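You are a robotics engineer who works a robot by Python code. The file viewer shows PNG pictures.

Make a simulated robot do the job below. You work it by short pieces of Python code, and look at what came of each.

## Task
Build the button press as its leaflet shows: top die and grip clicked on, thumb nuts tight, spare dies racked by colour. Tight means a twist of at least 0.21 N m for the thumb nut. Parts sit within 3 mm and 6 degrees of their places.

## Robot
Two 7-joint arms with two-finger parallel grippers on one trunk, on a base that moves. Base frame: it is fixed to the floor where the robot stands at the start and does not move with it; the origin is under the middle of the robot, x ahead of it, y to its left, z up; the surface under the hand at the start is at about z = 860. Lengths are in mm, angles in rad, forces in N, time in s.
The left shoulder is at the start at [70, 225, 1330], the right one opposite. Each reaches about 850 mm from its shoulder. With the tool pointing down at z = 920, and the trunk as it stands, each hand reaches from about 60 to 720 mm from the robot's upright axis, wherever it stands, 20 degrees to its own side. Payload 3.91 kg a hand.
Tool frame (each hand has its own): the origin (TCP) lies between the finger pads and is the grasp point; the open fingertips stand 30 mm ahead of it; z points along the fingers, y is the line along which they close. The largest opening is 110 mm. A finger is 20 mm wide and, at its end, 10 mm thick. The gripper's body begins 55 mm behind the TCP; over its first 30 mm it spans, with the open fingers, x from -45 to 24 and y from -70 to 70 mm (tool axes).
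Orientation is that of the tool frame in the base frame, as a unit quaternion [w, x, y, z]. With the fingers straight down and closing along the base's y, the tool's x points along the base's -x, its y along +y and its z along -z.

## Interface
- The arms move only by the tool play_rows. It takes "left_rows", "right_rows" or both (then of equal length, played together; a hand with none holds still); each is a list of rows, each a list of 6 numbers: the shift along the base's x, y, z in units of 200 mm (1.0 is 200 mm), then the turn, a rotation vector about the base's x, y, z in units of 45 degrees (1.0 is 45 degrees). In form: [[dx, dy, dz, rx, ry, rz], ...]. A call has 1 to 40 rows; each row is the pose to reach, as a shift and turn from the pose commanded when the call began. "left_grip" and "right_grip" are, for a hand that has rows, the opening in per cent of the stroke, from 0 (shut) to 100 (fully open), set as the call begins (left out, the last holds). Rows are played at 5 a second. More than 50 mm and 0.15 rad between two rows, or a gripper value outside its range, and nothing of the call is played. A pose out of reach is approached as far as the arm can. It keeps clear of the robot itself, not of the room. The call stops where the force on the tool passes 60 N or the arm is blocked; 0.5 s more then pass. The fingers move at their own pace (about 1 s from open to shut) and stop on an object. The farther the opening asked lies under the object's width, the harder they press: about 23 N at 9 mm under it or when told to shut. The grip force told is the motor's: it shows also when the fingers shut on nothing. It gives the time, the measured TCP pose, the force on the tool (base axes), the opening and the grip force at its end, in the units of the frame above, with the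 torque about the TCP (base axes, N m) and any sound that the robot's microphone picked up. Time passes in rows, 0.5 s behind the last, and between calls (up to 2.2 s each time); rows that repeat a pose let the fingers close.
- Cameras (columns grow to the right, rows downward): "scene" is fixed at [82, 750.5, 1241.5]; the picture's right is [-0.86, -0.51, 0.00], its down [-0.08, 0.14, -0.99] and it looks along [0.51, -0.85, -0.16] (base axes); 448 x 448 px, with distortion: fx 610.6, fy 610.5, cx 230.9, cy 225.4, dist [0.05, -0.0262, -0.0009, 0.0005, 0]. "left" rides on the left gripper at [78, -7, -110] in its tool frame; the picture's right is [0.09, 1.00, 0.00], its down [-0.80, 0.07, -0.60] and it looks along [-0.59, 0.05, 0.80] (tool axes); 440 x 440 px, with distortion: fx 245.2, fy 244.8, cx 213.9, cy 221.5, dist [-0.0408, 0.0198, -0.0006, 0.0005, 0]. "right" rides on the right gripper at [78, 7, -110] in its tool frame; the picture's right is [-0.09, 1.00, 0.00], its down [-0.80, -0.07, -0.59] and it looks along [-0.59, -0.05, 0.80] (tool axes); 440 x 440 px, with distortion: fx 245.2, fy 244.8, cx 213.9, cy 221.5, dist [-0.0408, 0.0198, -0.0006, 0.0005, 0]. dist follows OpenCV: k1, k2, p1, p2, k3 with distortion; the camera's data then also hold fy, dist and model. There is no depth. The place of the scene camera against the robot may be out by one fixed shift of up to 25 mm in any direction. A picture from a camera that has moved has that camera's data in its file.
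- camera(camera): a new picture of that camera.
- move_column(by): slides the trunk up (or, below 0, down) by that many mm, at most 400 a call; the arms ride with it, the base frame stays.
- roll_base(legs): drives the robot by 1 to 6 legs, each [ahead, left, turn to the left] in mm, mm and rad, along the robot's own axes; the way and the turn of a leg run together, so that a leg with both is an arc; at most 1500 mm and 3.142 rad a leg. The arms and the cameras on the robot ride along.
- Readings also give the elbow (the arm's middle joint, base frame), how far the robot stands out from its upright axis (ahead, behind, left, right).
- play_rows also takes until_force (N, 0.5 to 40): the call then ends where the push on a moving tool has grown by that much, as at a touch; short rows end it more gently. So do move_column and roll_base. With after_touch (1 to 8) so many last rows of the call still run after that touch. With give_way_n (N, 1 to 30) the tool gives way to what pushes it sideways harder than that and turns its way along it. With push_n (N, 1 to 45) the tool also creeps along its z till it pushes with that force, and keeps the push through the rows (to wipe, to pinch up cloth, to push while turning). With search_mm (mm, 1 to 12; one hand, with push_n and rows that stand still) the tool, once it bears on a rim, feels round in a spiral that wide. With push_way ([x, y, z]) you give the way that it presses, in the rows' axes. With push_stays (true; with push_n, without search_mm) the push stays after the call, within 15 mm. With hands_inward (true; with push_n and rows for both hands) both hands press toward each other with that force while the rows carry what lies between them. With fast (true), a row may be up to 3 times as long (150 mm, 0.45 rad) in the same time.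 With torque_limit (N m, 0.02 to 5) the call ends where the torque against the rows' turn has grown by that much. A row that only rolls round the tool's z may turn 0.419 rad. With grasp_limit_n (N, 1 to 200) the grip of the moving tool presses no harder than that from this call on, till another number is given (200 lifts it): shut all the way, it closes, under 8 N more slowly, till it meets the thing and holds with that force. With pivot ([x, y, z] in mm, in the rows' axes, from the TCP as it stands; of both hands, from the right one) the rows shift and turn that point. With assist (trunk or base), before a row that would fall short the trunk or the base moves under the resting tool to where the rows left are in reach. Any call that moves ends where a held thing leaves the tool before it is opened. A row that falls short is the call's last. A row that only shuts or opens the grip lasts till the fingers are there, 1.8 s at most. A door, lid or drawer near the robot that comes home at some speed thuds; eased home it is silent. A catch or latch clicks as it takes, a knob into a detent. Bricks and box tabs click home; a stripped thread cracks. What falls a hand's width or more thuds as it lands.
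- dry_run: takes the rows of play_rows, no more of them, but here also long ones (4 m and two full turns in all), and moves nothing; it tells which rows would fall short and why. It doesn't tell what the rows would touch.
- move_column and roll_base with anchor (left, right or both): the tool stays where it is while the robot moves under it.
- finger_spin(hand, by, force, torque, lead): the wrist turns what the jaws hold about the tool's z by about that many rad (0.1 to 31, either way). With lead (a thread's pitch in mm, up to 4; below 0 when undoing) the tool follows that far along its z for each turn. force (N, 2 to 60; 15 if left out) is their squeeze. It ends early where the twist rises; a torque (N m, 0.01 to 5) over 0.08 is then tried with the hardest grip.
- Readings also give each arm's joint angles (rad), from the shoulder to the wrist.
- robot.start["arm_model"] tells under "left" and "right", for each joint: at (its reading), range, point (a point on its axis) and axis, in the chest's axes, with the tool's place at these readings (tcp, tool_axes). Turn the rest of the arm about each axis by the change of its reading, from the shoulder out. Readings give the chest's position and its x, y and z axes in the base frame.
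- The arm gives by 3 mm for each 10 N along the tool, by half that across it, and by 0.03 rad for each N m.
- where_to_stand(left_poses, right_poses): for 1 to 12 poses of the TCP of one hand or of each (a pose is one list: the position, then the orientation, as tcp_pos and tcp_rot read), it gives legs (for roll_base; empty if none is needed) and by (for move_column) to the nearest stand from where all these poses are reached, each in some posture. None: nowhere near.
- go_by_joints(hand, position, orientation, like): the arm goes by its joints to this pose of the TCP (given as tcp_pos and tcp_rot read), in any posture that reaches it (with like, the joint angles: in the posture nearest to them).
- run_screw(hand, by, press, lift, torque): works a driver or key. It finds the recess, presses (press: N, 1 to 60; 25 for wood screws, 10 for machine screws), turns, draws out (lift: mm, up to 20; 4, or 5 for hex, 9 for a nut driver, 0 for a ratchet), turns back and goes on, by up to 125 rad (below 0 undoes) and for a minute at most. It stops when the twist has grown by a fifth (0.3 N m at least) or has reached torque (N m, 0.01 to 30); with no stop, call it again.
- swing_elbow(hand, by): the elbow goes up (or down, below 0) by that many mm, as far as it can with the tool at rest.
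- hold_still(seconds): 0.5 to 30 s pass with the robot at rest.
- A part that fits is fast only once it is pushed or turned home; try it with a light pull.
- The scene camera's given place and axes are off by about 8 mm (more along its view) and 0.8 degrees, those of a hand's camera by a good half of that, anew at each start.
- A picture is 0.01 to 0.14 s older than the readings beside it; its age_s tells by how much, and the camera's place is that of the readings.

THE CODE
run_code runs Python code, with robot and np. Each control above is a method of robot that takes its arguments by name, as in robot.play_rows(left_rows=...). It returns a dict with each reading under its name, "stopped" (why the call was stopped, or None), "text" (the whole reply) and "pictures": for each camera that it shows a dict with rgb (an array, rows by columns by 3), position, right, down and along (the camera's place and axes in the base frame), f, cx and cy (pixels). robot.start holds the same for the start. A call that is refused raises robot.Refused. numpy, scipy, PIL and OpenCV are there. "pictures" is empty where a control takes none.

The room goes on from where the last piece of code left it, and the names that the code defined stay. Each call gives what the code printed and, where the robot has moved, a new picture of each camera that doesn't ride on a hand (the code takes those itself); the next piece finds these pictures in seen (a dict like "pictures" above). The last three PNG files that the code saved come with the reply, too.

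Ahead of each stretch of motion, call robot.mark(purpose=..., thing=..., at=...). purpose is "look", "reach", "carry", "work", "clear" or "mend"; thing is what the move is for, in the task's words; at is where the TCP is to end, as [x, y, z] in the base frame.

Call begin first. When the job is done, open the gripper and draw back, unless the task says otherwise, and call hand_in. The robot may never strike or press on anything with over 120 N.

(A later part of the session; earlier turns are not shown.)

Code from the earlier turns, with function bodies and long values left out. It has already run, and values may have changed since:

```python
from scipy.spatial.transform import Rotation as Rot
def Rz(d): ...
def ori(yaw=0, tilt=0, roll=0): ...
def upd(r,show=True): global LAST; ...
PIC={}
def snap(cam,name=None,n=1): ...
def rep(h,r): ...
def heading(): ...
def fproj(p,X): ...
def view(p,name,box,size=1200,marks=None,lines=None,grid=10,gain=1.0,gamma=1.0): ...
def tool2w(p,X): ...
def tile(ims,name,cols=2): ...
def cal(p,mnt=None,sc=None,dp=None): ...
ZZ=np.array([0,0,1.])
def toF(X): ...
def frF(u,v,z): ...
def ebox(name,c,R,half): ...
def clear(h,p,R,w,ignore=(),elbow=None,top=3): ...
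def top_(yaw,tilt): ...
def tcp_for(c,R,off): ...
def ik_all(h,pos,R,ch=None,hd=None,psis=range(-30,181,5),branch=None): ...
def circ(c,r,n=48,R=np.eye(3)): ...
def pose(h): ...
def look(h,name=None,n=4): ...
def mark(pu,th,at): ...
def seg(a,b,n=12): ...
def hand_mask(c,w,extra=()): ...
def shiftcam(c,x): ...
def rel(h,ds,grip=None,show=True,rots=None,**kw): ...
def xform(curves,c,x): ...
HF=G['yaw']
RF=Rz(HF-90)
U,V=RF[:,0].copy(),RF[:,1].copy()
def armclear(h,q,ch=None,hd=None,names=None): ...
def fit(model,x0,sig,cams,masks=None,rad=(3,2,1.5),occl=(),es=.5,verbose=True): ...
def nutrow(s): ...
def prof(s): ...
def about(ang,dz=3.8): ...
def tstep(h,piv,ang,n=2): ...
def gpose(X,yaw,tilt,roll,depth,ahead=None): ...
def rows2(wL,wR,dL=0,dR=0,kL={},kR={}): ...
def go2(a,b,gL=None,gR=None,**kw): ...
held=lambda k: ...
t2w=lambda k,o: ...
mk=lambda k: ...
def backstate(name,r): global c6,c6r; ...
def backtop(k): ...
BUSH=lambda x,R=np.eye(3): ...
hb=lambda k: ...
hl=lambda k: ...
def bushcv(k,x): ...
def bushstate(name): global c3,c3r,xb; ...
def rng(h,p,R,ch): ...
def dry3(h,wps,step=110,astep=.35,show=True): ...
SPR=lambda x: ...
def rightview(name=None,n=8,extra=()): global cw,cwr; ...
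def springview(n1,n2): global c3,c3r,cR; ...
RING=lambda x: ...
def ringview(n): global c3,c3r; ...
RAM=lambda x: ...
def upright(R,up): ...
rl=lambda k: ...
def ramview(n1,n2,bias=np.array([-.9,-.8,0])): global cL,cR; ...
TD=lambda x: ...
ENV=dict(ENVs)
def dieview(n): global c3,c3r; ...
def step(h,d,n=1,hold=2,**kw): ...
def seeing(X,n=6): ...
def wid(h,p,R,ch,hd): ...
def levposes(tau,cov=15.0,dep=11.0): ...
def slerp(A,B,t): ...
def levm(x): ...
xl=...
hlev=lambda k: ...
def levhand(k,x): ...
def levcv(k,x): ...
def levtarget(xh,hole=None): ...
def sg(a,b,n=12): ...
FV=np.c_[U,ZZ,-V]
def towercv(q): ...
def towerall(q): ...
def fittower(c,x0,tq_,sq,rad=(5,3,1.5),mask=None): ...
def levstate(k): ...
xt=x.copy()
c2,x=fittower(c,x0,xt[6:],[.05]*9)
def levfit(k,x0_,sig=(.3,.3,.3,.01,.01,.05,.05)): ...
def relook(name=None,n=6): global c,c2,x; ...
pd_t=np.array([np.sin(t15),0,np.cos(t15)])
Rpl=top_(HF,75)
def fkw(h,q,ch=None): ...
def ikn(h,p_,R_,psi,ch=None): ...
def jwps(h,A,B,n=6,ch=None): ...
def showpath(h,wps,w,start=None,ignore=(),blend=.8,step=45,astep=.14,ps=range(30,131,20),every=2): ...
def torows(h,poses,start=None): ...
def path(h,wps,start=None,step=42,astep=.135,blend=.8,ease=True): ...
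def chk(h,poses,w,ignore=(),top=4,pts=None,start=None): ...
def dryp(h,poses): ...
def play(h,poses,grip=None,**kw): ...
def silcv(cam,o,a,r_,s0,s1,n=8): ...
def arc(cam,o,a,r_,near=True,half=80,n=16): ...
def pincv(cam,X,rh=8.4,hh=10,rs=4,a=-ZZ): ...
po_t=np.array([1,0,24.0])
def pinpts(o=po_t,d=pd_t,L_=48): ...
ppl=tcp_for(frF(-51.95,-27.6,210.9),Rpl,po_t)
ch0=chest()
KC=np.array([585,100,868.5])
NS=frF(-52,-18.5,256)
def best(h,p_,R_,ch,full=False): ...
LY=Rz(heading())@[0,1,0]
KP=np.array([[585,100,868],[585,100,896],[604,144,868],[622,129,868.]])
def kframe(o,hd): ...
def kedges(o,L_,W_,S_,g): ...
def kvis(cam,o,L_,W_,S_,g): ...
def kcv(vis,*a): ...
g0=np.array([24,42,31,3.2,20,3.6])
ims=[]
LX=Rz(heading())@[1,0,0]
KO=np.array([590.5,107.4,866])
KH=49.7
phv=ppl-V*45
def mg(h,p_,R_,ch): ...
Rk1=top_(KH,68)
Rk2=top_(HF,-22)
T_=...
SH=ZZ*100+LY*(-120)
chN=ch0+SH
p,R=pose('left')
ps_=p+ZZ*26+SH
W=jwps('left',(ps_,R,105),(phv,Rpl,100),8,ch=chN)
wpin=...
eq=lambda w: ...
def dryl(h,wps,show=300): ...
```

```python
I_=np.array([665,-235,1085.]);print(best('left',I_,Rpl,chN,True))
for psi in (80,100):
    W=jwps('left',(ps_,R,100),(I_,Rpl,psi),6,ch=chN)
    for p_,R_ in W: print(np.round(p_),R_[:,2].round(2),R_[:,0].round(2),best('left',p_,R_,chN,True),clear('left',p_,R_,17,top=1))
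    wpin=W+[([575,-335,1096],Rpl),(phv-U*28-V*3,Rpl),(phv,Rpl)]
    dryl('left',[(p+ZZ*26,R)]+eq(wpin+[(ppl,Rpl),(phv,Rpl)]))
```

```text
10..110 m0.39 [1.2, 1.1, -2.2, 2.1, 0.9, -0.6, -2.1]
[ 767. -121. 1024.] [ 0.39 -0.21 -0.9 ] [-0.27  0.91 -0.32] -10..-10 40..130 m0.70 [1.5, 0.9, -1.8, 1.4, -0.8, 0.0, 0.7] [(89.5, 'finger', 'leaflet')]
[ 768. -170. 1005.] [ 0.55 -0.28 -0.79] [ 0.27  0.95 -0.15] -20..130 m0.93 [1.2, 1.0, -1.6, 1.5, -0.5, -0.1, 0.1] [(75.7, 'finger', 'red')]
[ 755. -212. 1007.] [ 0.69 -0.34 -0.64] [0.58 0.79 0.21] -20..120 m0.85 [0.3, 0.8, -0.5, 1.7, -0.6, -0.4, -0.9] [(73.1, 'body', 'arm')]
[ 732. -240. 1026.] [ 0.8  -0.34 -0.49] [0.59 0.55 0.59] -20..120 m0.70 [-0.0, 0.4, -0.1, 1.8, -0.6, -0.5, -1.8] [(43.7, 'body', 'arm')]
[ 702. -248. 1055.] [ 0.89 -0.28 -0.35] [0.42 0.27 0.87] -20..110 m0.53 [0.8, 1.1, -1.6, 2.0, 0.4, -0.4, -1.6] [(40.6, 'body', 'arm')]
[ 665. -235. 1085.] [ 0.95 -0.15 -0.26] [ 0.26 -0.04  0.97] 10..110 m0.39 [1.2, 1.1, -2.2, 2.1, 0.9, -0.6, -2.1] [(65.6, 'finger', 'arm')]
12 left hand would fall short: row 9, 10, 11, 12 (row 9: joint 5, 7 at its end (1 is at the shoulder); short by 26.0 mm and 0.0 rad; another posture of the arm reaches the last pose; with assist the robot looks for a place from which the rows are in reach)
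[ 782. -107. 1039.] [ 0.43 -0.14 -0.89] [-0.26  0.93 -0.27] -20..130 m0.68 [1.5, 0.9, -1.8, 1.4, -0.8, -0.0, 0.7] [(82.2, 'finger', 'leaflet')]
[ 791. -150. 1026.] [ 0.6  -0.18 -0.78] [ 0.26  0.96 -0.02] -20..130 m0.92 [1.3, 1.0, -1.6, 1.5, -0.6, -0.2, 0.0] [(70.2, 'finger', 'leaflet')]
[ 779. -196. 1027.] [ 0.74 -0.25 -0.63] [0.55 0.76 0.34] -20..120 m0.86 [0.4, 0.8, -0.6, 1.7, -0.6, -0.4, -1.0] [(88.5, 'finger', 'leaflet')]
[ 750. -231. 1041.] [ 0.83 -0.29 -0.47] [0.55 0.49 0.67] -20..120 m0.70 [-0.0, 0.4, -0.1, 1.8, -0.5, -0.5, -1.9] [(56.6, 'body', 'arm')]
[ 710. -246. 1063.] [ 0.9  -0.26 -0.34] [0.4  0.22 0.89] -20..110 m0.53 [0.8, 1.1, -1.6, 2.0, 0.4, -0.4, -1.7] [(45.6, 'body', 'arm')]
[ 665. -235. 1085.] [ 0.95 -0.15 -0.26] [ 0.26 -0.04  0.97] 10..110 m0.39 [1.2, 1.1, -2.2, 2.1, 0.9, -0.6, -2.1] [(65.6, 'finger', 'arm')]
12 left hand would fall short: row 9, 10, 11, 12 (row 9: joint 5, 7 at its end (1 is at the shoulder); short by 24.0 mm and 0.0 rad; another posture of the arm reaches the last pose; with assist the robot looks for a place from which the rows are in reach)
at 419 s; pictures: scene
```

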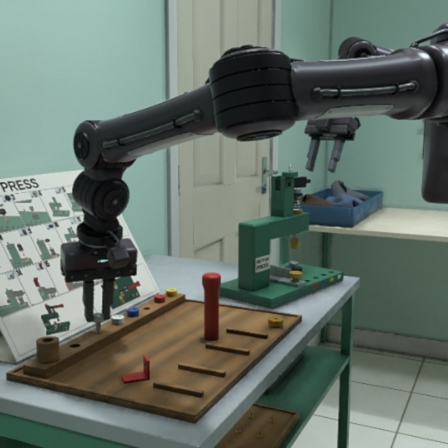

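```python
for nm,p_ in [('I',I_),('m1',np.array([620,-285,1090.])),('m2',np.array([575,-335,1096.])),('hov',phv),('pl',ppl)]:
    print(nm)
    for s in ik_all('left',p_,Rpl,chN,None,range(-40,131,10)):
        print('  ',s[0],s[1].round(2).tolist(),round(s[2],2),s[3].round())
```

```text
I
   10 [-0.44, 0.15, 0.01, 2.16, -0.24, -0.37, -2.96] 0.04 [ 126. -196. 1105.]
   20 [-0.43, 0.32, -0.08, 2.16, -0.11, -0.36, -2.87] 0.13 [ 129. -149. 1114.]
   30 [-0.41, 0.49, -0.18, 2.16, 0.03, -0.36, -2.77] 0.23 [ 138. -104. 1129.]
   40 [-0.36, 0.65, -0.29, 2.16, 0.16, -0.37, -2.68] 0.32 [ 154.  -62. 1148.]
   50 [-0.29, 0.8, -0.43, 2.16, 0.29, -0.38, -2.58] 0.35 [ 176.  -26. 1171.]
   60 [-0.16, 0.95, -0.62, 2.15, 0.42, -0.4, -2.49] 0.36 [ 203.    3. 1197.]
   70 [0.05, 1.07, -0.89, 2.15, 0.55, -0.44, -2.4] 0.37 [ 235.   25. 1226.]
   80 [0.37, 1.16, -1.27, 2.14, 0.67, -0.48, -2.31] 0.37 [ 269.   39. 1255.]
   90 [0.79, 1.18, -1.74, 2.13, 0.8, -0.53, -2.22] 0.38 [ 306.   45. 1285.]
   100 [1.16, 1.12, -2.18, 2.12, 0.91, -0.58, -2.13] 0.39 [ 343.   42. 1314.]
   110 [1.42, 1.02, -2.49, 2.11, 1.03, -0.64, -2.05] 0.07 [ 379.   30. 1340.]
m1
   -30 [-0.63, -0.39, 0.09, 2.27, -0.49, -0.4, 2.91] 0.01 [ 100. -358. 1146.]
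   -20 [-0.64, -0.22, 0.0, 2.28, -0.34, -0.38, 2.99] 0.01 [  86. -312. 1135.]
   20 [-0.52, 0.45, -0.34, 2.28, 0.23, -0.36, -2.96] 0.04 [ 107. -118. 1136.]
   30 [-0.45, 0.61, -0.46, 2.28, 0.37, -0.38, -2.88] 0.12 [ 131.  -76. 1148.]
   40 [-0.34, 0.76, -0.61, 2.27, 0.52, -0.41, -2.8] 0.2 [ 161.  -40. 1163.]
   40 [2.8, 2.38, 2.53, 2.27, 0.52, -0.41, -2.8] 0.04 [ 161.  -40. 1163.]
   50 [-0.18, 0.89, -0.81, 2.27, 0.66, -0.44, -2.72] 0.25 [ 195.  -11. 1183.]
   50 [2.96, 2.25, 2.33, 2.27, 0.66, -0.44, -2.72] 0.01 [ 195.  -11. 1183.]
   60 [0.05, 1.0, -1.08, 2.26, 0.79, -0.48, -2.65] 0.26 [ 234.   11. 1204.]
   70 [0.35, 1.06, -1.42, 2.25, 0.93, -0.53, -2.58] 0.27 [ 275.   24. 1228.]
   80 [0.69, 1.06, -1.8, 2.24, 1.06, -0.58, -2.51] 0.28 [ 316.   28. 1252.]
   90 [0.99, 1.0, -2.15, 2.22, 1.19, -0.65, -2.44] 0.27 [ 357.   23. 1276.]
   100 [1.21, 0.9, -2.42, 2.21, 1.32, -0.71, -2.39] 0.14 [ 396.   10. 1299.]
m2
   -40 [-0.88, -0.3, -0.2, 2.36, -0.25, -0.29, 2.78] 0.1 [  39. -344. 1186.]
   -30 [-0.84, -0.13, -0.26, 2.36, -0.09, -0.28, 2.85] 0.15 [  34. -296. 1170.]
   -20 [-0.79, 0.03, -0.34, 2.36, 0.07, -0.28, 2.92] 0.08 [  38. -247. 1157.]
   -10 [-0.73, 0.19, -0.42, 2.36, 0.23, -0.28, 2.99] 0.01 [  51. -199. 1149.]
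   40 [-0.04, 0.83, -1.2, 2.33, 1.0, -0.44, -2.97] 0.03 [ 219.  -24. 1165.]
   50 [0.21, 0.87, -1.47, 2.31, 1.15, -0.49, -2.92] 0.09 [ 264.  -11. 1179.]
   60 [0.48, 0.87, -1.76, 2.3, 1.3, -0.55, -2.87] 0.13 [ 310.   -7. 1195.]
   70 [0.72, 0.83, -2.02, 2.29, 1.46, -0.62, -2.83] 0.01 [ 355.  -12. 1213.]
   120 [1.53, 0.41, -2.32, 2.3, -1.27, -1.83, 0.26] 0.18 [ 507. -100. 1356.]
   130 [1.68, 0.3, -2.47, 2.33, -0.97, -1.77, 0.16] 0.09 [ 520. -129. 1398.]
hov
   -40 [-0.85, 0.0, -0.66, 2.31, 0.32, -0.15, 2.67] 0.2 [  26. -263. 1171.]
   -30 [-0.73, 0.13, -0.75, 2.31, 0.49, -0.17, 2.74] 0.2 [  47. -223. 1150.]
   -20 [-0.61, 0.25, -0.86, 2.3, 0.65, -0.2, 2.8] 0.2 [  76. -186. 1133.]
   -10 [-0.47, 0.36, -0.99, 2.29, 0.81, -0.24, 2.87] 0.13 [ 111. -154. 1121.]
   0 [-0.31, 0.44, -1.13, 2.28, 0.98, -0.29, 2.93] 0.08 [ 152. -127. 1113.]
   10 [-0.13, 0.51, -1.3, 2.27, 1.13, -0.34, 2.98] 0.02 [ 197. -107. 1111.]
   80 [1.09, 0.41, -1.9, 2.25, -1.32, -1.98, -0.11] 0.02 [ 476. -109. 1244.]
   90 [1.27, 0.35, -2.07, 2.27, -1.05, -1.92, -0.19] 0.09 [ 501. -120. 1287.]
   100 [1.44, 0.28, -2.24, 2.3, -0.75, -1.87, -0.3] 0.14 [ 520. -139. 1331.]
   110 [1.59, 0.17, -2.4, 2.31, -0.4, -1.84, -0.44] 0.17 [ 532. -167. 1372.]
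   120 [1.71, 0.04, -2.54, 2.32, -0.04, -1.83, -0.59] 0.02 [ 537. -204. 1406.]
pl
   -40 [-0.75, -0.17, -0.58, 2.23, 0.23, -0.23, 2.63] 0.23 [  57. -309. 1155.]
   -30 [-0.65, -0.03, -0.66, 2.23, 0.38, -0.25, 2.71] 0.29 [  72. -268. 1133.]
   -20 [-0.54, 0.1, -0.75, 2.22, 0.53, -0.28, 2.79] 0.22 [  96. -228. 1117.]
   -10 [-0.42, 0.22, -0.86, 2.21, 0.68, -0.32, 2.86] 0.14 [ 125. -191. 1106.]
   0 [-0.28, 0.32, -0.99, 2.2, 0.83, -0.36, 2.94] 0.07 [ 161. -159. 1100.]
   90 [1.18, 0.34, -1.9, 2.14, -1.44, -1.86, 0.05] 0.02 [ 495. -125. 1267.]
   100 [1.36, 0.3, -2.06, 2.17, -1.15, -1.78, -0.05] 0.23 [ 514. -134. 1312.]
   110 [1.54, 0.24, -2.24, 2.21, -0.76, -1.72, -0.24] 0.29 [ 527. -150. 1360.]
   120 [1.7, 0.14, -2.43, 2.23, -0.28, -1.69, -0.49] 0.13 [ 533. -176. 1404.]
at 419 s; pictures: none, as the robot has not moved
```

```python
Rpl=ori(HF,105,0);print(Rpl@pd_t,V)
ppl=tcp_for(frF(-51.95,-27.6,210.9),Rpl,po_t);phv=ppl-V*48
for nm,ch,sh in[('now',ch0,0*SH),('new',chN,SH)]:
    print(nm)
    for s in ik_all('left',phv,Rpl,ch,None,range(-20,131,20)): print('  ',s[0],s[1].round(2).tolist(),round(s[2],2),s[3].round(),armclear('left',s[1],ch))
    w=[(p+ZZ*26+sh,R),(p+ZZ*60+sh,R),([720,-110,1060],ori(-30,40)),([675,-220,1080],ori(-25,65)),([590,-320,1086],ori(-18,90)),(phv-U*28-V*3,ori(-12,102)),(phv,Rpl),(ppl,Rpl),(phv,Rpl)]
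    dryl('left',[(np.array(p_,float)-sh,R_) for p_,R_ in w])
print(clear('left',ppl,Rpl,17,top=5))
```

```text
[ 0.98731776 -0.15875652  0.        ] [ 0.98731776 -0.15875652  0.        ]
now
   -20 [-0.34, 0.05, -1.16, 1.99, 0.75, 0.31, -0.38] 0.45 [ 136. -125.  995.] (177, 'j6', 'table')
   0 [-0.03, 0.13, -1.42, 1.94, 1.12, 0.17, -0.23] 0.35 [219. -95. 982.] (178, 'j6', 'table')
   20 [0.27, 0.12, -1.69, 1.89, 1.45, -0.01, -0.13] 0.02 [304. -88. 992.] (138, 'elbow', 'table')
9 every row is in reach
new
   -20 [-0.58, 0.26, -0.76, 1.98, 0.5, 0.53, -0.11] 0.53 [  84. -181. 1128.] (180, 'j6', 'table')
   0 [-0.3, 0.44, -1.11, 1.94, 0.94, 0.42, 0.07] 0.53 [ 155. -128. 1112.] (182, 'j6', 'table')
   20 [0.04, 0.51, -1.5, 1.89, 1.31, 0.25, 0.21] 0.16 [ 238. -103. 1110.] (183, 'j6', 'table')
9 every row is in reach
[(2.3, 'finger', 'earF'), (5.9, 'finger', 'shelf'), (7.1, 'finger', 'tower'), (13.2, 'finger', 'lever'), (16.7, 'finger', 'st3')]
at 419 s; pictures: scene
```

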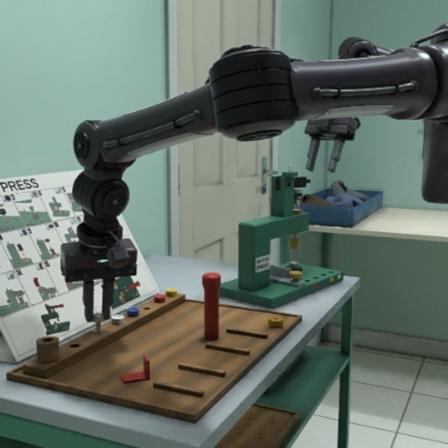

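```python
mark('carry','pin',p+ZZ*100)
r=robot.move_column(by=100);upd(r,False);rep('left',r);print(r['chest position'],r['trunk travel left (down, up)'])
c=look('left','pin3',6);view(c,'a.png',(130,90,290,250),900,grid=10,gamma=.8,lines=[fproj(c,q) for q in pincv(c['position'],t2w(c,[1.4,.1,23.4]),9,10.9,4,c['R']@pd_t)])
```

```text
t=421.0 stop=None left p=[ 739.82749135   43.61624381 1037.39425379] z=[ 0.207 -0.146 -0.967] x=[-0.792  0.556 -0.254] F=[0.4, -0.9, 0.1] M=[0.01, 0.02, 0.0] w=16.2 gf=22.5 q=[1.5, 0.92, -1.75, 1.28, -1.09, 0.11, 1.26]
[182.8, -342.3, 1379.8] [-878.0, 62.0]
at 421 s; pictures: scene, a.png
```

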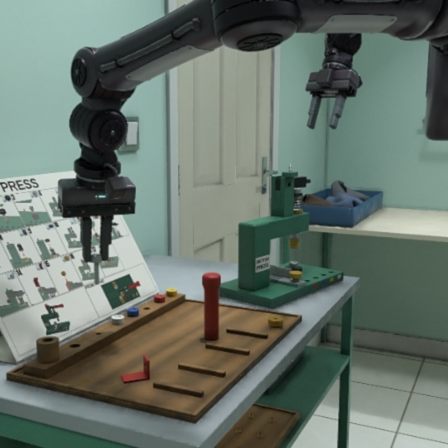

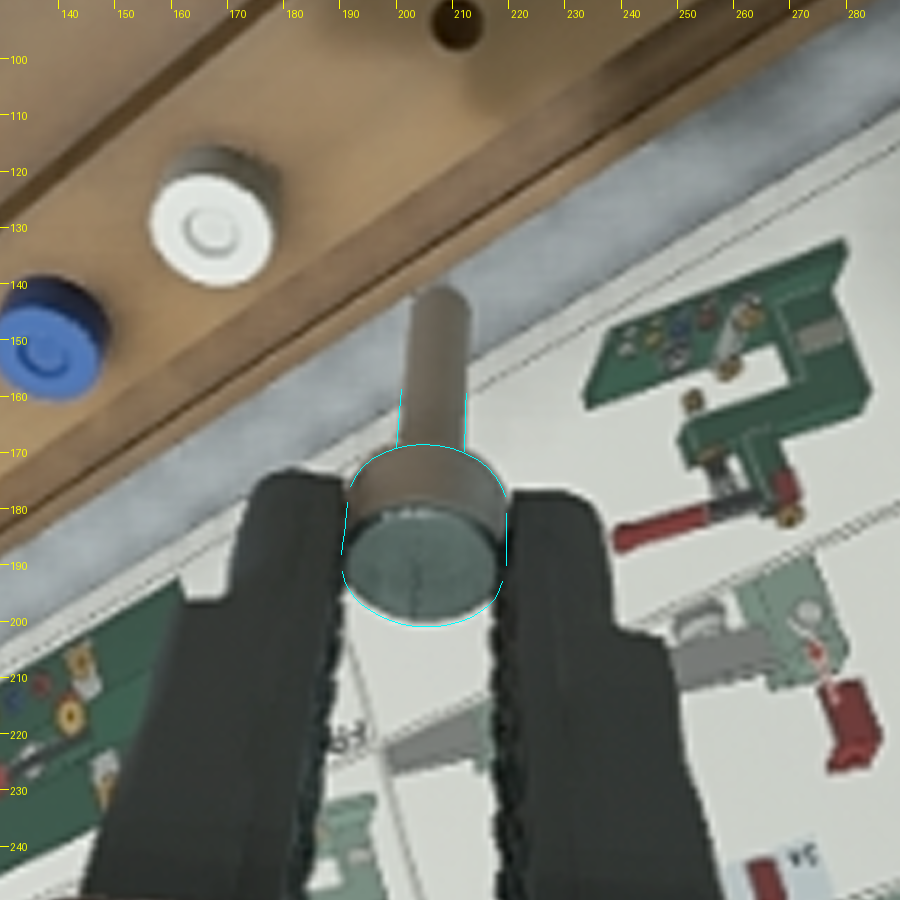

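```python
sc=cal(snap('scene','sc_pin',16));c=look('left','pin3',12)
def pin_t(q): 
    d=Rot.from_rotvec([q[3],q[4],0]).as_matrix()@pd_t;return q[:3],d
def pincv2(k,q,rs=4.0):
    o,d=pin_t(q);X=t2w(k,o);a=k['R']@d;cam=k['position'];L_=q[5]
    return [arc(cam,X+a*.6,a,8.8,False,55,14),arc(cam,X+a*q[6],a,8.9,True,60,14)]+silcv(cam,X,a,rs,24,L_-4,14)+[arc(cam,X+a*(L_-q[7]),a,rs-q[7]*.3,True,55,9)]
xq=fit(lambda q:pincv2(c,q),[1.4,.1,23.6,0,0,47,10.8,1.],[.4,.5,.6,.03,.01,2,.5,.01],[c],[None],rad=(2,1.5))
o,d=pin_t(xq);X=t2w(c,o);a=c['R']@d;print('dir',a.round(3),'tip tool',(o+d*xq[5]).round(2))
uv=fproj(sc,np.array([X,X+a*xq[5]]));print(uv);ct=uv.mean(0)
tile([view(c,None,(170,130,250,210),900,grid=10,gamma=.8,lines=[fproj(c,q) for q in pincv2(c,xq)]),view(sc,None,(ct[0]-25,ct[1]-25,ct[0]+25,ct[1]+25),900,grid=10,gamma=.8,lines=[uv])],'a.png',2)
```

```text
fit n 61 med 0.15 x [ 1.688 -0.054 23.923 -0.008  0.003 48.965 11.006  1.   ] sd [0.28  0.25  0.463 0.008 0.009 0.803 0.351 0.01 ]
dir [-0.002  0.011 -1.   ] tip tool [14.5   0.35 71.18]
[[ 96.12128609 254.12183645]
 [ 96.89728909 283.62872666]]
at 421 s; pictures: a.png
```

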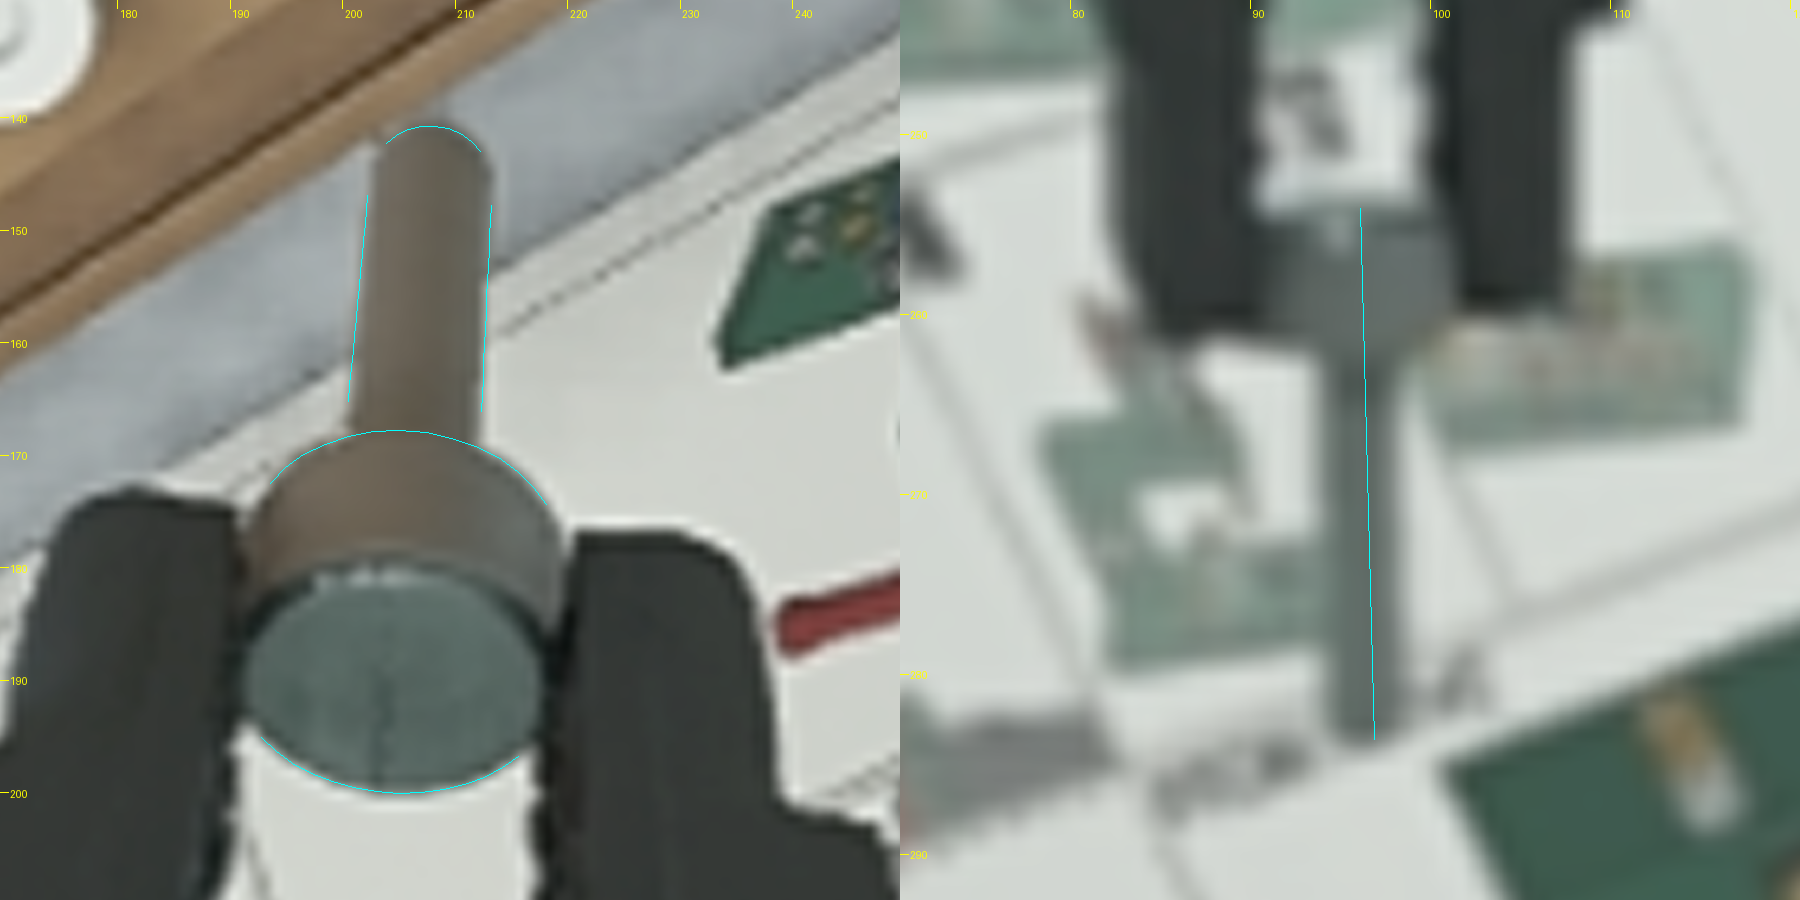

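```python
pin_o,pin_d=pin_t(xq);pin_L=49.
p,R=pose('left');mark('carry','pin',p-LY*120)
r=robot.roll_base(legs=[[0,-120,0]]);upd(r,False);rep('left',r);print(r['robot x, y, heading'],r['chest position'],r['right_tcp_pos'])
def pinpose(tipv,R0=None):
    R0=ori(HF,105,0) if R0 is None else R0
    R_=Rot.from_rotvec(np.cross(R0@pin_d,V)).as_matrix()@R0
    return tcp_for(frF(-51.95,tipv,210.9),R_,pin_o+pin_d*pin_L),R_
phv,Rpl=pinpose(-31)
p,R=pose('left')
wps=[([725,-120,1058],ori(-30,40)),([675,-220,1078],ori(-25,65)),([590,-315,1084],ori(-18,90)),(phv-U*35-V*14,ori(-12,102)),(phv-V*12,Rpl)]
PP=path('left',wps,blend=.6)+[(phv-V*5,Rpl),(phv,Rpl)]
chk('left',PP,17,top=6,pts=pinpts(pin_o,pin_d,49));dryp('left',PP)
```

```text
t=422.9 stop=None left p=[ 750.3367908   -80.3355795  1037.77783081] z=[ 0.21  -0.141 -0.967] x=[-0.792  0.556 -0.253] F=[-0.5, -0.8, -0.5] M=[0.01, -0.02, 0.01] w=16.2 gf=22.7 q=[1.5, 0.92, -1.75, 1.28, -1.09, 0.1, 1.26]
[185.5, -466.4, 0.089] [193.3, -465.4, 1380.1] [622.2, -712.9, 1240.2]
16 clear [(13.8, 'held', 'earF', [536.0, -412.0, 1088.0]), (14.1, 'held', 'shelf', [536.0, -412.0, 1088.0]), (17.0, 'held', 'tower', [536.0, -412.0, 1088.0]), (24.7, 'held', 'lever', [536.0, -412.0, 1088.0]), (25.0, 'held', 'st3', [536.0, -412.0, 1088.0]), (29.6, 'held', 'arm', [629.0, -272.0, 1081.0])]
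every row is in reach
at 423 s; pictures: scene
```

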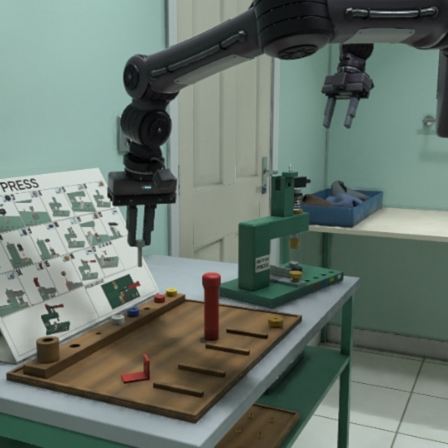

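```python
mark('carry','pin',phv);r=play('left',PP);print(r['left_elbow'])
c=look('left','pin4',8)
def ptower(q=None):
    q=xt[6:] if q is None else q;u0,u1,vf,z0,z1,hz,hu,hr=q[:8]
    return [sg((u0+1,vf,z1),(u1-1,vf,z1)),sg((u0+1,vf,z0),(u1-1,vf,z0)),sg((u0,vf,z0+1),(u0,vf,z1-1),6),sg((u1,vf,z0+1),(u1,vf,z1-1),6),circ(frF(hu,-17.1,hz),hr,28,FV),sg((-34,-17.1,146),(-34,-17.1,224),30),sg((-69.6,-17.1,146),(-69.6,-17.1,224),30),sg((u0,vf+1,z0),(u0,-18,z0),6),sg((u1,vf+1,z0),(u1,-18,z0),6)]
tile([view(c,None,(0,0,440,440),900,grid=20,gamma=.7,lines=[fproj(c,q) for q in ptower()]),view(c,None,(150,90,270,210),900,grid=10,gamma=.6)],'a.png',2)
```

```text
t=427.0 stop=None left p=[ 533.59714623 -409.04740509 1087.79629394] z=[ 0.951 -0.164  0.261] x=[ 0.257 -0.043 -0.965] F=[-0.7, 0.6, -0.2] M=[0.0, -0.02, 0.01] w=16.2 gf=22.6 q=[0.02, 0.54, -1.5, 1.92, 1.3, 0.27, 0.21]
  >> left joints allow a turn about the tool's z of: [3.142, -2.967]
[231.3, -93.9, 1112.8]
at 427 s; pictures: scene, a.png
```

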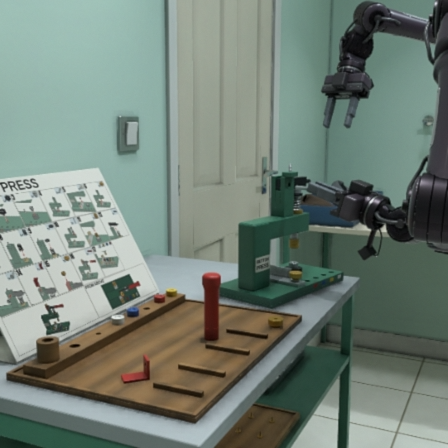

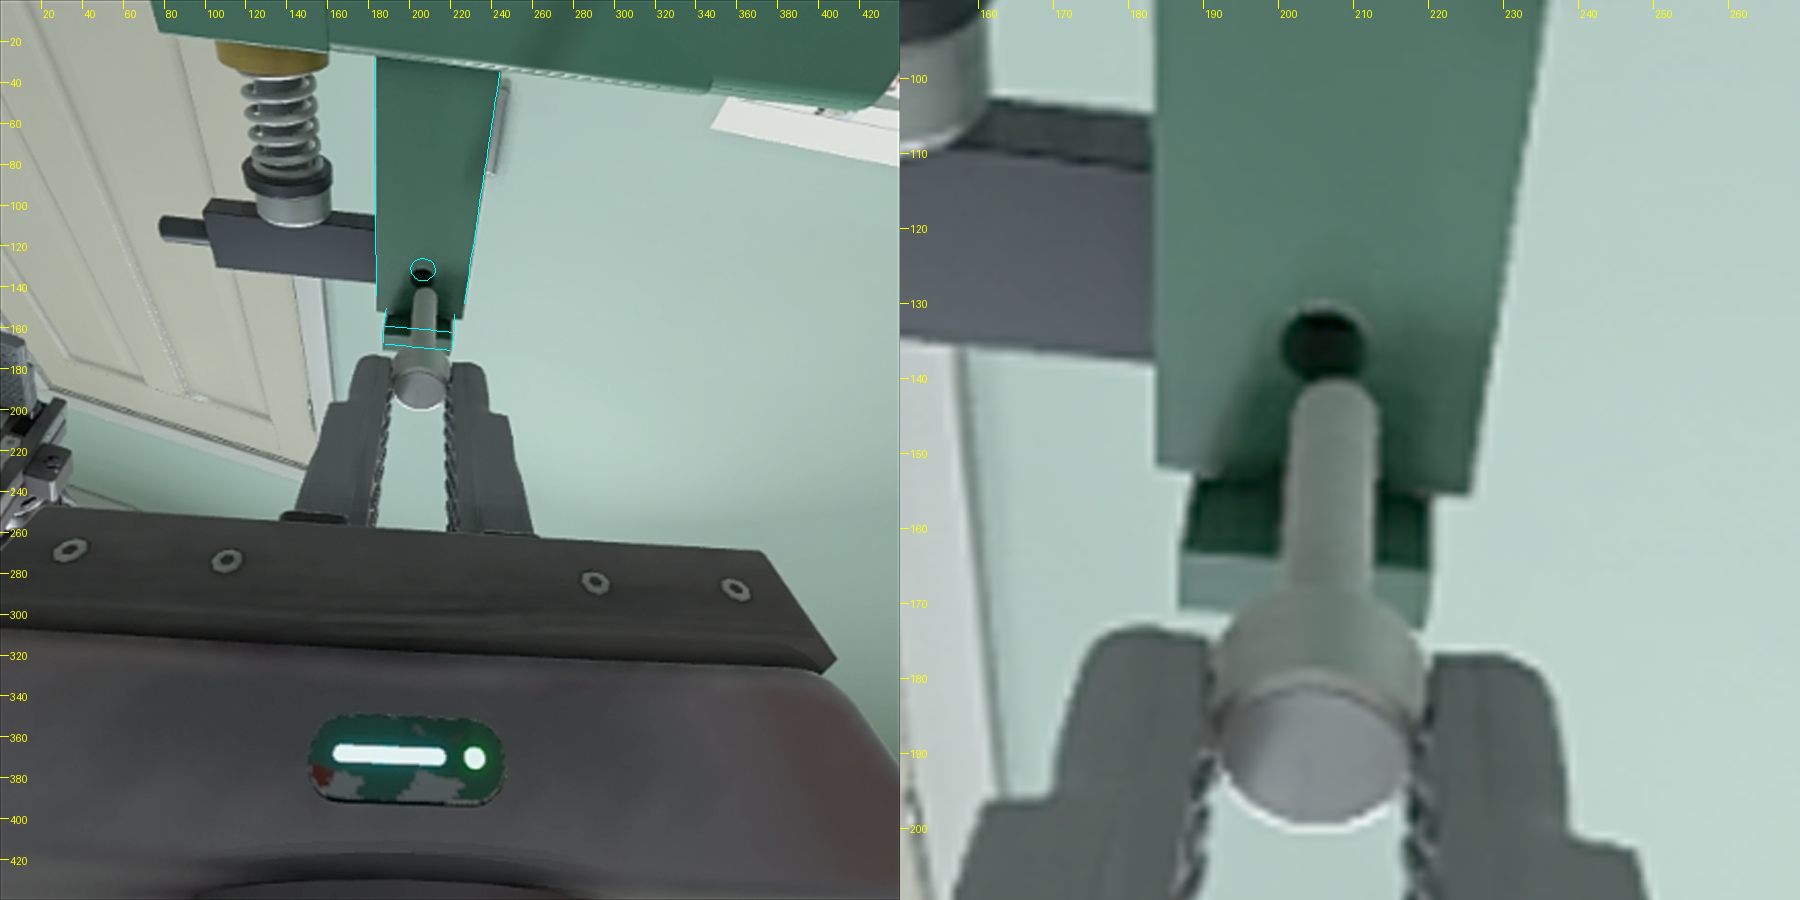

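```python
def ptower():
    u0,u1,vf,z0,z1,hz,hu,hr=xt[6:14]
    return [sg((u0+1,vf,z1),(u1-1,vf,z1),16),sg((u0+1,vf,z0),(u1-1,vf,z0),16),sg((u0,vf,z0+1),(u0,vf,z1-1),6),sg((u1,vf,z0+1),(u1,vf,z1-1),6),circ(frF(hu,-17.1,hz),hr,28,FV),sg((-34,-17.1,150),(-34,-17.1,226),30),sg((-69.6,-17.1,150),(-69.6,-17.1,226),30),sg((u0,vf+1,z0),(u0,-18,z0),6),sg((u1,vf+1,z0),(u1,-18,z0),6),sg((-69,-17.1,229.1),(-35,-17.1,229.1),16),sg((-125,-21.7,141.2),(15,-21.7,141.2),40)]
def pinmask(k): return hand_mask(k,16.2,[tool2w(k,pinpts(pin_o,pin_d,49))])
def pinloc(name,x0=None,rad=(3,2,1.5)):
    global c,c2,xl
    if name: c=look('left',name,10)
    xl=fit(lambda q:xform(ptower(),c,q),xl if x0 is None else x0,[2]*3+[.004]*3,[c],[pinmask(c)],rad=rad);c2=shiftcam(c,xl)
    tp=toF(t2w(c2,pin_o+pin_d*pin_L)).ravel();hd_=toF(t2w(c2,pin_o)).ravel();print('tip',tp.round(2),'head',hd_.round(2));return tp,hd_
tp,hd_=pinloc(None,np.r_[-V*2-ZZ*2,0,0,0],(6,4,2,1.5));tp,hd_=pinloc(None)
xq2=fit(lambda q:pincv2(c,q),xq,[.2,.3,.2,.03,.02,.05,.3,.01],[c],[None],rad=(2,1.5))
view(c,'a.png',(100,10,300,210),1400,grid=10,gamma=.7,lines=[fproj(c2,q) for q in ptower()]+[fproj(c,q) for q in pincv2(c,xq2)])
```

```text
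fit n 146 med 0.17 x [ 0.783 -0.089 -2.997 -0.001  0.001  0.   ] sd [0.514 0.346 0.286 0.002 0.004 0.004]
tip [-53.84 -32.96 207.85] head [-54.   -81.96 207.88]
fit n 147 med 0.16 x [ 0.971 -0.143 -2.941 -0.001  0.001  0.   ] sd [0.508 0.344 0.283 0.002 0.004 0.004]
tip [-53.84 -32.76 207.89] head [-53.98 -81.76 207.93]
fit n 57 med 0.34 x [ 1.855  0.036 24.02  -0.001  0.013 48.964 10.977  1.   ] sd [0.166 0.238 0.189 0.008 0.008 0.05  0.268 0.01 ]
at 427 s; pictures: a.png
```

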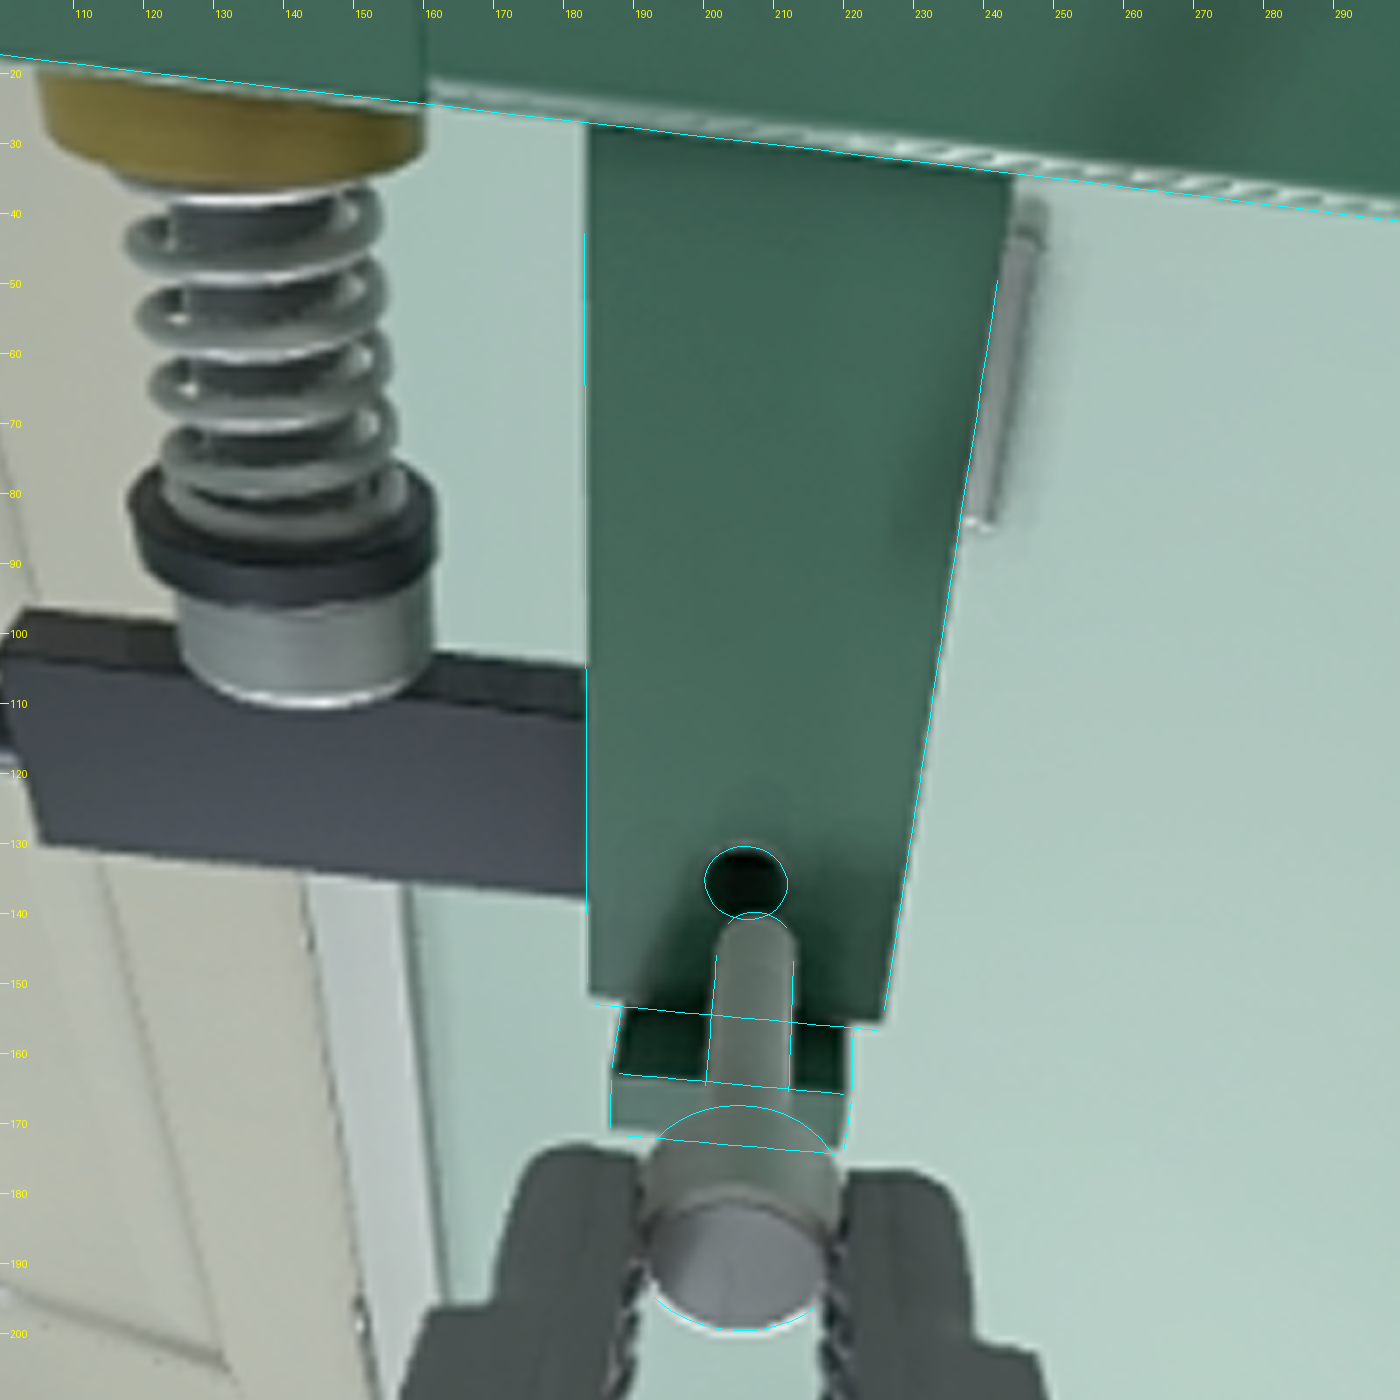

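```python
p,R=pose('left');mark('carry','pin',p+V*52+ZZ*3+U*2)
e=np.array([-51.95,-20,211.1])-tp;cr=U*e[0]+ZZ*e[2]
r=rel('left',[cr*.7+V*3,cr+V*7.5,cr+V*11.3,cr+V*e[1],cr+V*e[1]])
tp,hd_=pinloc('pin5',rad=(4,2,1.5))
view(c,'a.png',(170,110,250,190),900,grid=10,gamma=.7,lines=[fproj(c2,q) for q in ptower()]+[fproj(c,q) for q in pincv2(c,xq)])
```

```text
t=428.3 stop=None left p=[ 547.67102734 -412.29695952 1089.91413323] z=[ 0.951 -0.164  0.262] x=[ 0.258 -0.045 -0.965] F=[-0.5, -0.2, -0.6] M=[-0.02, 0.01, 0.04] w=16.2 gf=22.8 q=[-0.06, 0.52, -1.37, 1.92, 1.18, 0.3, 0.18]
  >> left joints allow a turn about the tool's z of: [3.142, -2.967]
fit n 117 med 0.2 x [-0.895 -1.339 -2.645  0.001  0.     0.001] sd [0.564 0.306 0.255 0.002 0.004 0.004]
tip [-51.82 -19.84 210.5 ] head [-51.93 -68.84 210.48]
at 428 s; pictures: scene, a.png
```

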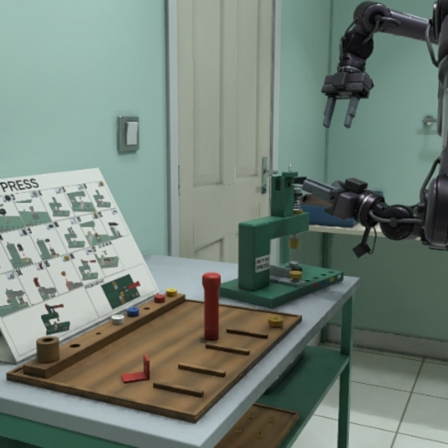

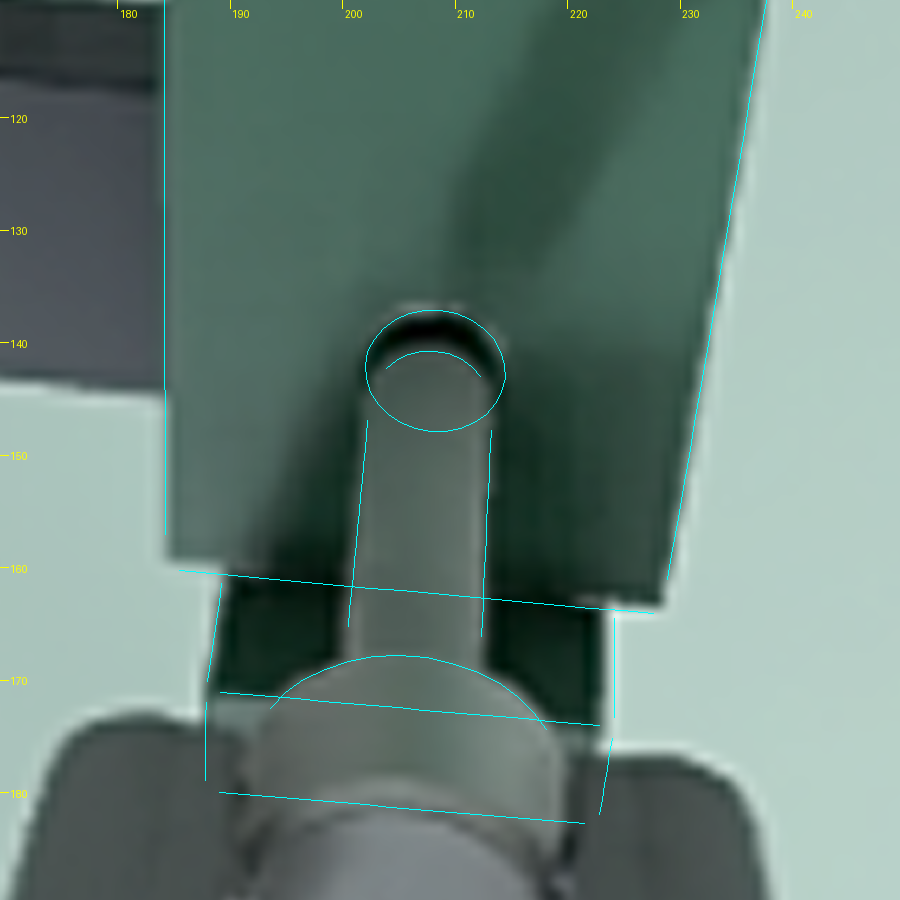

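```python
p,R=pose('left');mark('work','pin',p+V*41)
cr=ZZ*.5-U*.1
r=rel('left',[cr+V*s for s in(1.5,3.5,6,9,12,15,19,23,26,29,33,37,39.5,41.5,43)],until_force=6)
tp,hd_=pinloc('pin6',rad=(4,2,1.5))
view(c,'a.png',(160,110,260,210),900,grid=10,gamma=.7,lines=[fproj(c2,q) for q in ptower()]+[fproj(c,q) for q in pincv2(c,xq)])
```

```text
t=432.2 stop=stopped in row 15 (left hand): the force on the tool changed by as much as was asked; the commanded pose now lies on the row's line, as far along as the tool got left p=[ 588.39698372 -419.8003432  1092.28509987] z=[ 0.951 -0.163  0.261] x=[ 0.258 -0.042 -0.965] F=[-3.0, 1.0, -0.7] M=[-0.02, 0.03, 0.04] w=16.2 gf=23.5 q=[0.0, 0.46, -1.31, 1.86, 1.12, 0.23, 0.2]
  >> left joints allow a turn about the tool's z of: [3.316, -3.316]
  >> stopped in row 15 (left hand): the force on the tool changed by as much as was asked; the commanded pose now lies on the row's line, as far along as the tool got
fit n 94 med 0.18 x [-0.799 -0.28  -3.571  0.001  0.     0.002] sd [0.308 0.148 0.122 0.002 0.004 0.004]
tip [-51.84  21.34 211.8 ] head [-51.83 -27.66 211.8 ]
at 432 s; pictures: scene, a.png
```

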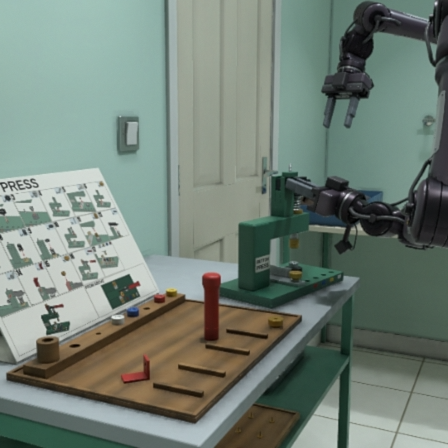

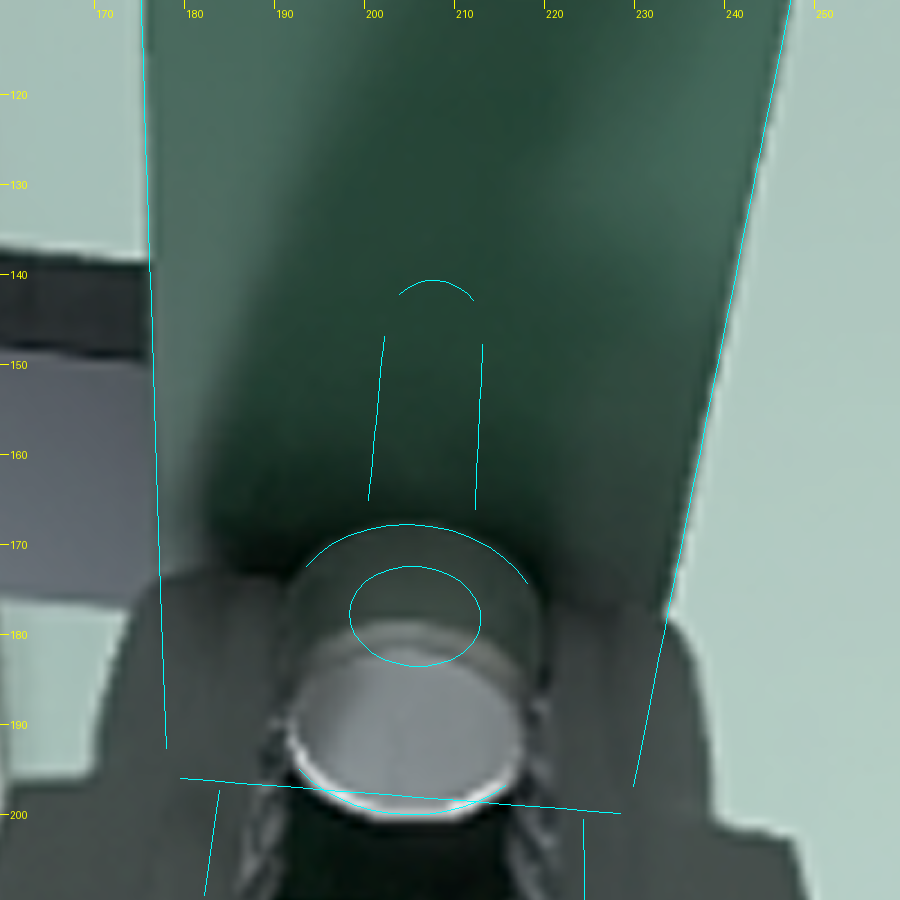

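```python
ebox('pinP',frF(-51.95,-22.6,210.9),RF,[9,5.5,9])
print(ENV['slat'])
for nm,y in[('slat50',50),('slat115',115)]: pass
KG=np.array([24,38,29,3,18,3.6]);KT=65
def kgrasp(o,hd,l=3.5,s=19.5):
    o,L_,W_,S_=kframe(o,hd);R_=top_(np.degrees(hd),KT);return o+L_*l+S_*s-R_[:,2]*30,R_
kp,Rk1=kgrasp(KO,np.radians(KH));Rk2=top_(HF,KT-90)
kh=kp-Rk1[:,2]*22+ZZ*14
print(kp,kh,best('left',kp,Rk1,None,True),best('left',frF(-52,-17,245)-Rk2[:,2]*30,Rk2,None,True),best('left',frF(-52,-17,295)-Rk2[:,2]*30,Rk2,None,True))
print(clear('left',kp,Rk1,40,('keeper',),top=5))
p,R=pose('left');pb=p-V*45
W=jwps('left',(pb,R,10),(kh+ZZ*40,Rk1,40),8)
for p_,R_ in W: print(np.round(p_),R_[:,2].round(2),R_[:,0].round(2),best('left',p_,R_,None,True),clear('left',p_,R_,40,top=1))
```

```text
('b', array([544.01002244, -34.71970504, 868.7       ]), array([[-0.99437685,  0.10589934,  0.        ],
       [-0.10589934, -0.99437685,  0.        ],
       [ 0.        ,  0.        ,  1.        ]]), array([37. ,  4. ,  3.3]))
[575.17804582  89.33297177 898.17854785] [562.28185231  74.12630236 921.47614961] -20..-20 10..140 m0.71 [-0.3, 0.8, -0.4, 1.5, 0.8, -0.6, -2.2] 150..150 m0.15 [2.1, -0.2, -2.4, 1.3, -0.9, 1.2, -0.4] -m0.22 [2.2, -0.2, -2.3, 1.3, -1.2, 1.2, -0.6]
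[(10.4, 'finger', 'tray'), (14.6, 'body', 'tray'), (16.4, 'finger', 'table'), (20.6, 'body', 'table'), (39.3, 'body', 'slat')]
[ 582. -372. 1074.] [ 0.98 -0.07  0.18] [ 0.19  0.36 -0.91] -20..30 m0.18 [0.1, 0.6, -1.4, 1.9, 1.3, 0.1, -0.1] [(11.3, 'finger', 'pinP')]
[ 613. -322. 1055.] [1.   0.03 0.09] [ 0.04  0.69 -0.72] -20..40 m0.31 [-0.1, 0.6, -1.1, 1.9, 1.2, 0.0, -0.5] [(5.5, 'finger', 'arm')]
[ 635. -264. 1035.] [ 0.99  0.15 -0.  ] [-0.13  0.9  -0.42] -20..50 m0.44 [-0.2, 0.5, -0.9, 1.9, 1.0, -0.0, -0.8] [(9.2, 'finger', 'arm')]
[ 645. -201. 1016.] [ 0.96  0.27 -0.09] [-0.27  0.96 -0.05] -20..60 130..130 m0.56 [-0.3, 0.5, -0.7, 1.9, 0.9, -0.1, -1.2] [(51.0, 'body', 'arm')]
[ 644. -133.  999.] [ 0.91  0.38 -0.18] [-0.31  0.89  0.33] -20..80 m0.66 [-0.3, 0.4, -0.4, 1.9, 0.8, -0.2, -1.6] [(37.8, 'body', 'grip')]
[630. -63. 983.] [ 0.82  0.5  -0.27] [-0.22  0.72  0.65] -10..100 m0.68 [-0.4, 0.4, -0.2, 1.8, 0.7, -0.3, -2.0] [(-13.1, 'finger', 'grip')]
[603.   7. 971.] [ 0.72  0.6  -0.35] [-0.02  0.52  0.86] -10..120 m0.70 [-0.4, 0.4, -0.1, 1.8, 0.7, -0.4, -2.3] [(3.0, 'body', 'grip')]
[562.  74. 961.] [ 0.59  0.69 -0.42] [0.27 0.32 0.91] 20..130 m0.66 [-0.5, 0.8, -0.3, 1.8, 0.8, -0.7, -2.3] [(47.7, 'finger', 'keeper')]
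at 432 s; pictures: none, as the robot has not moved
```

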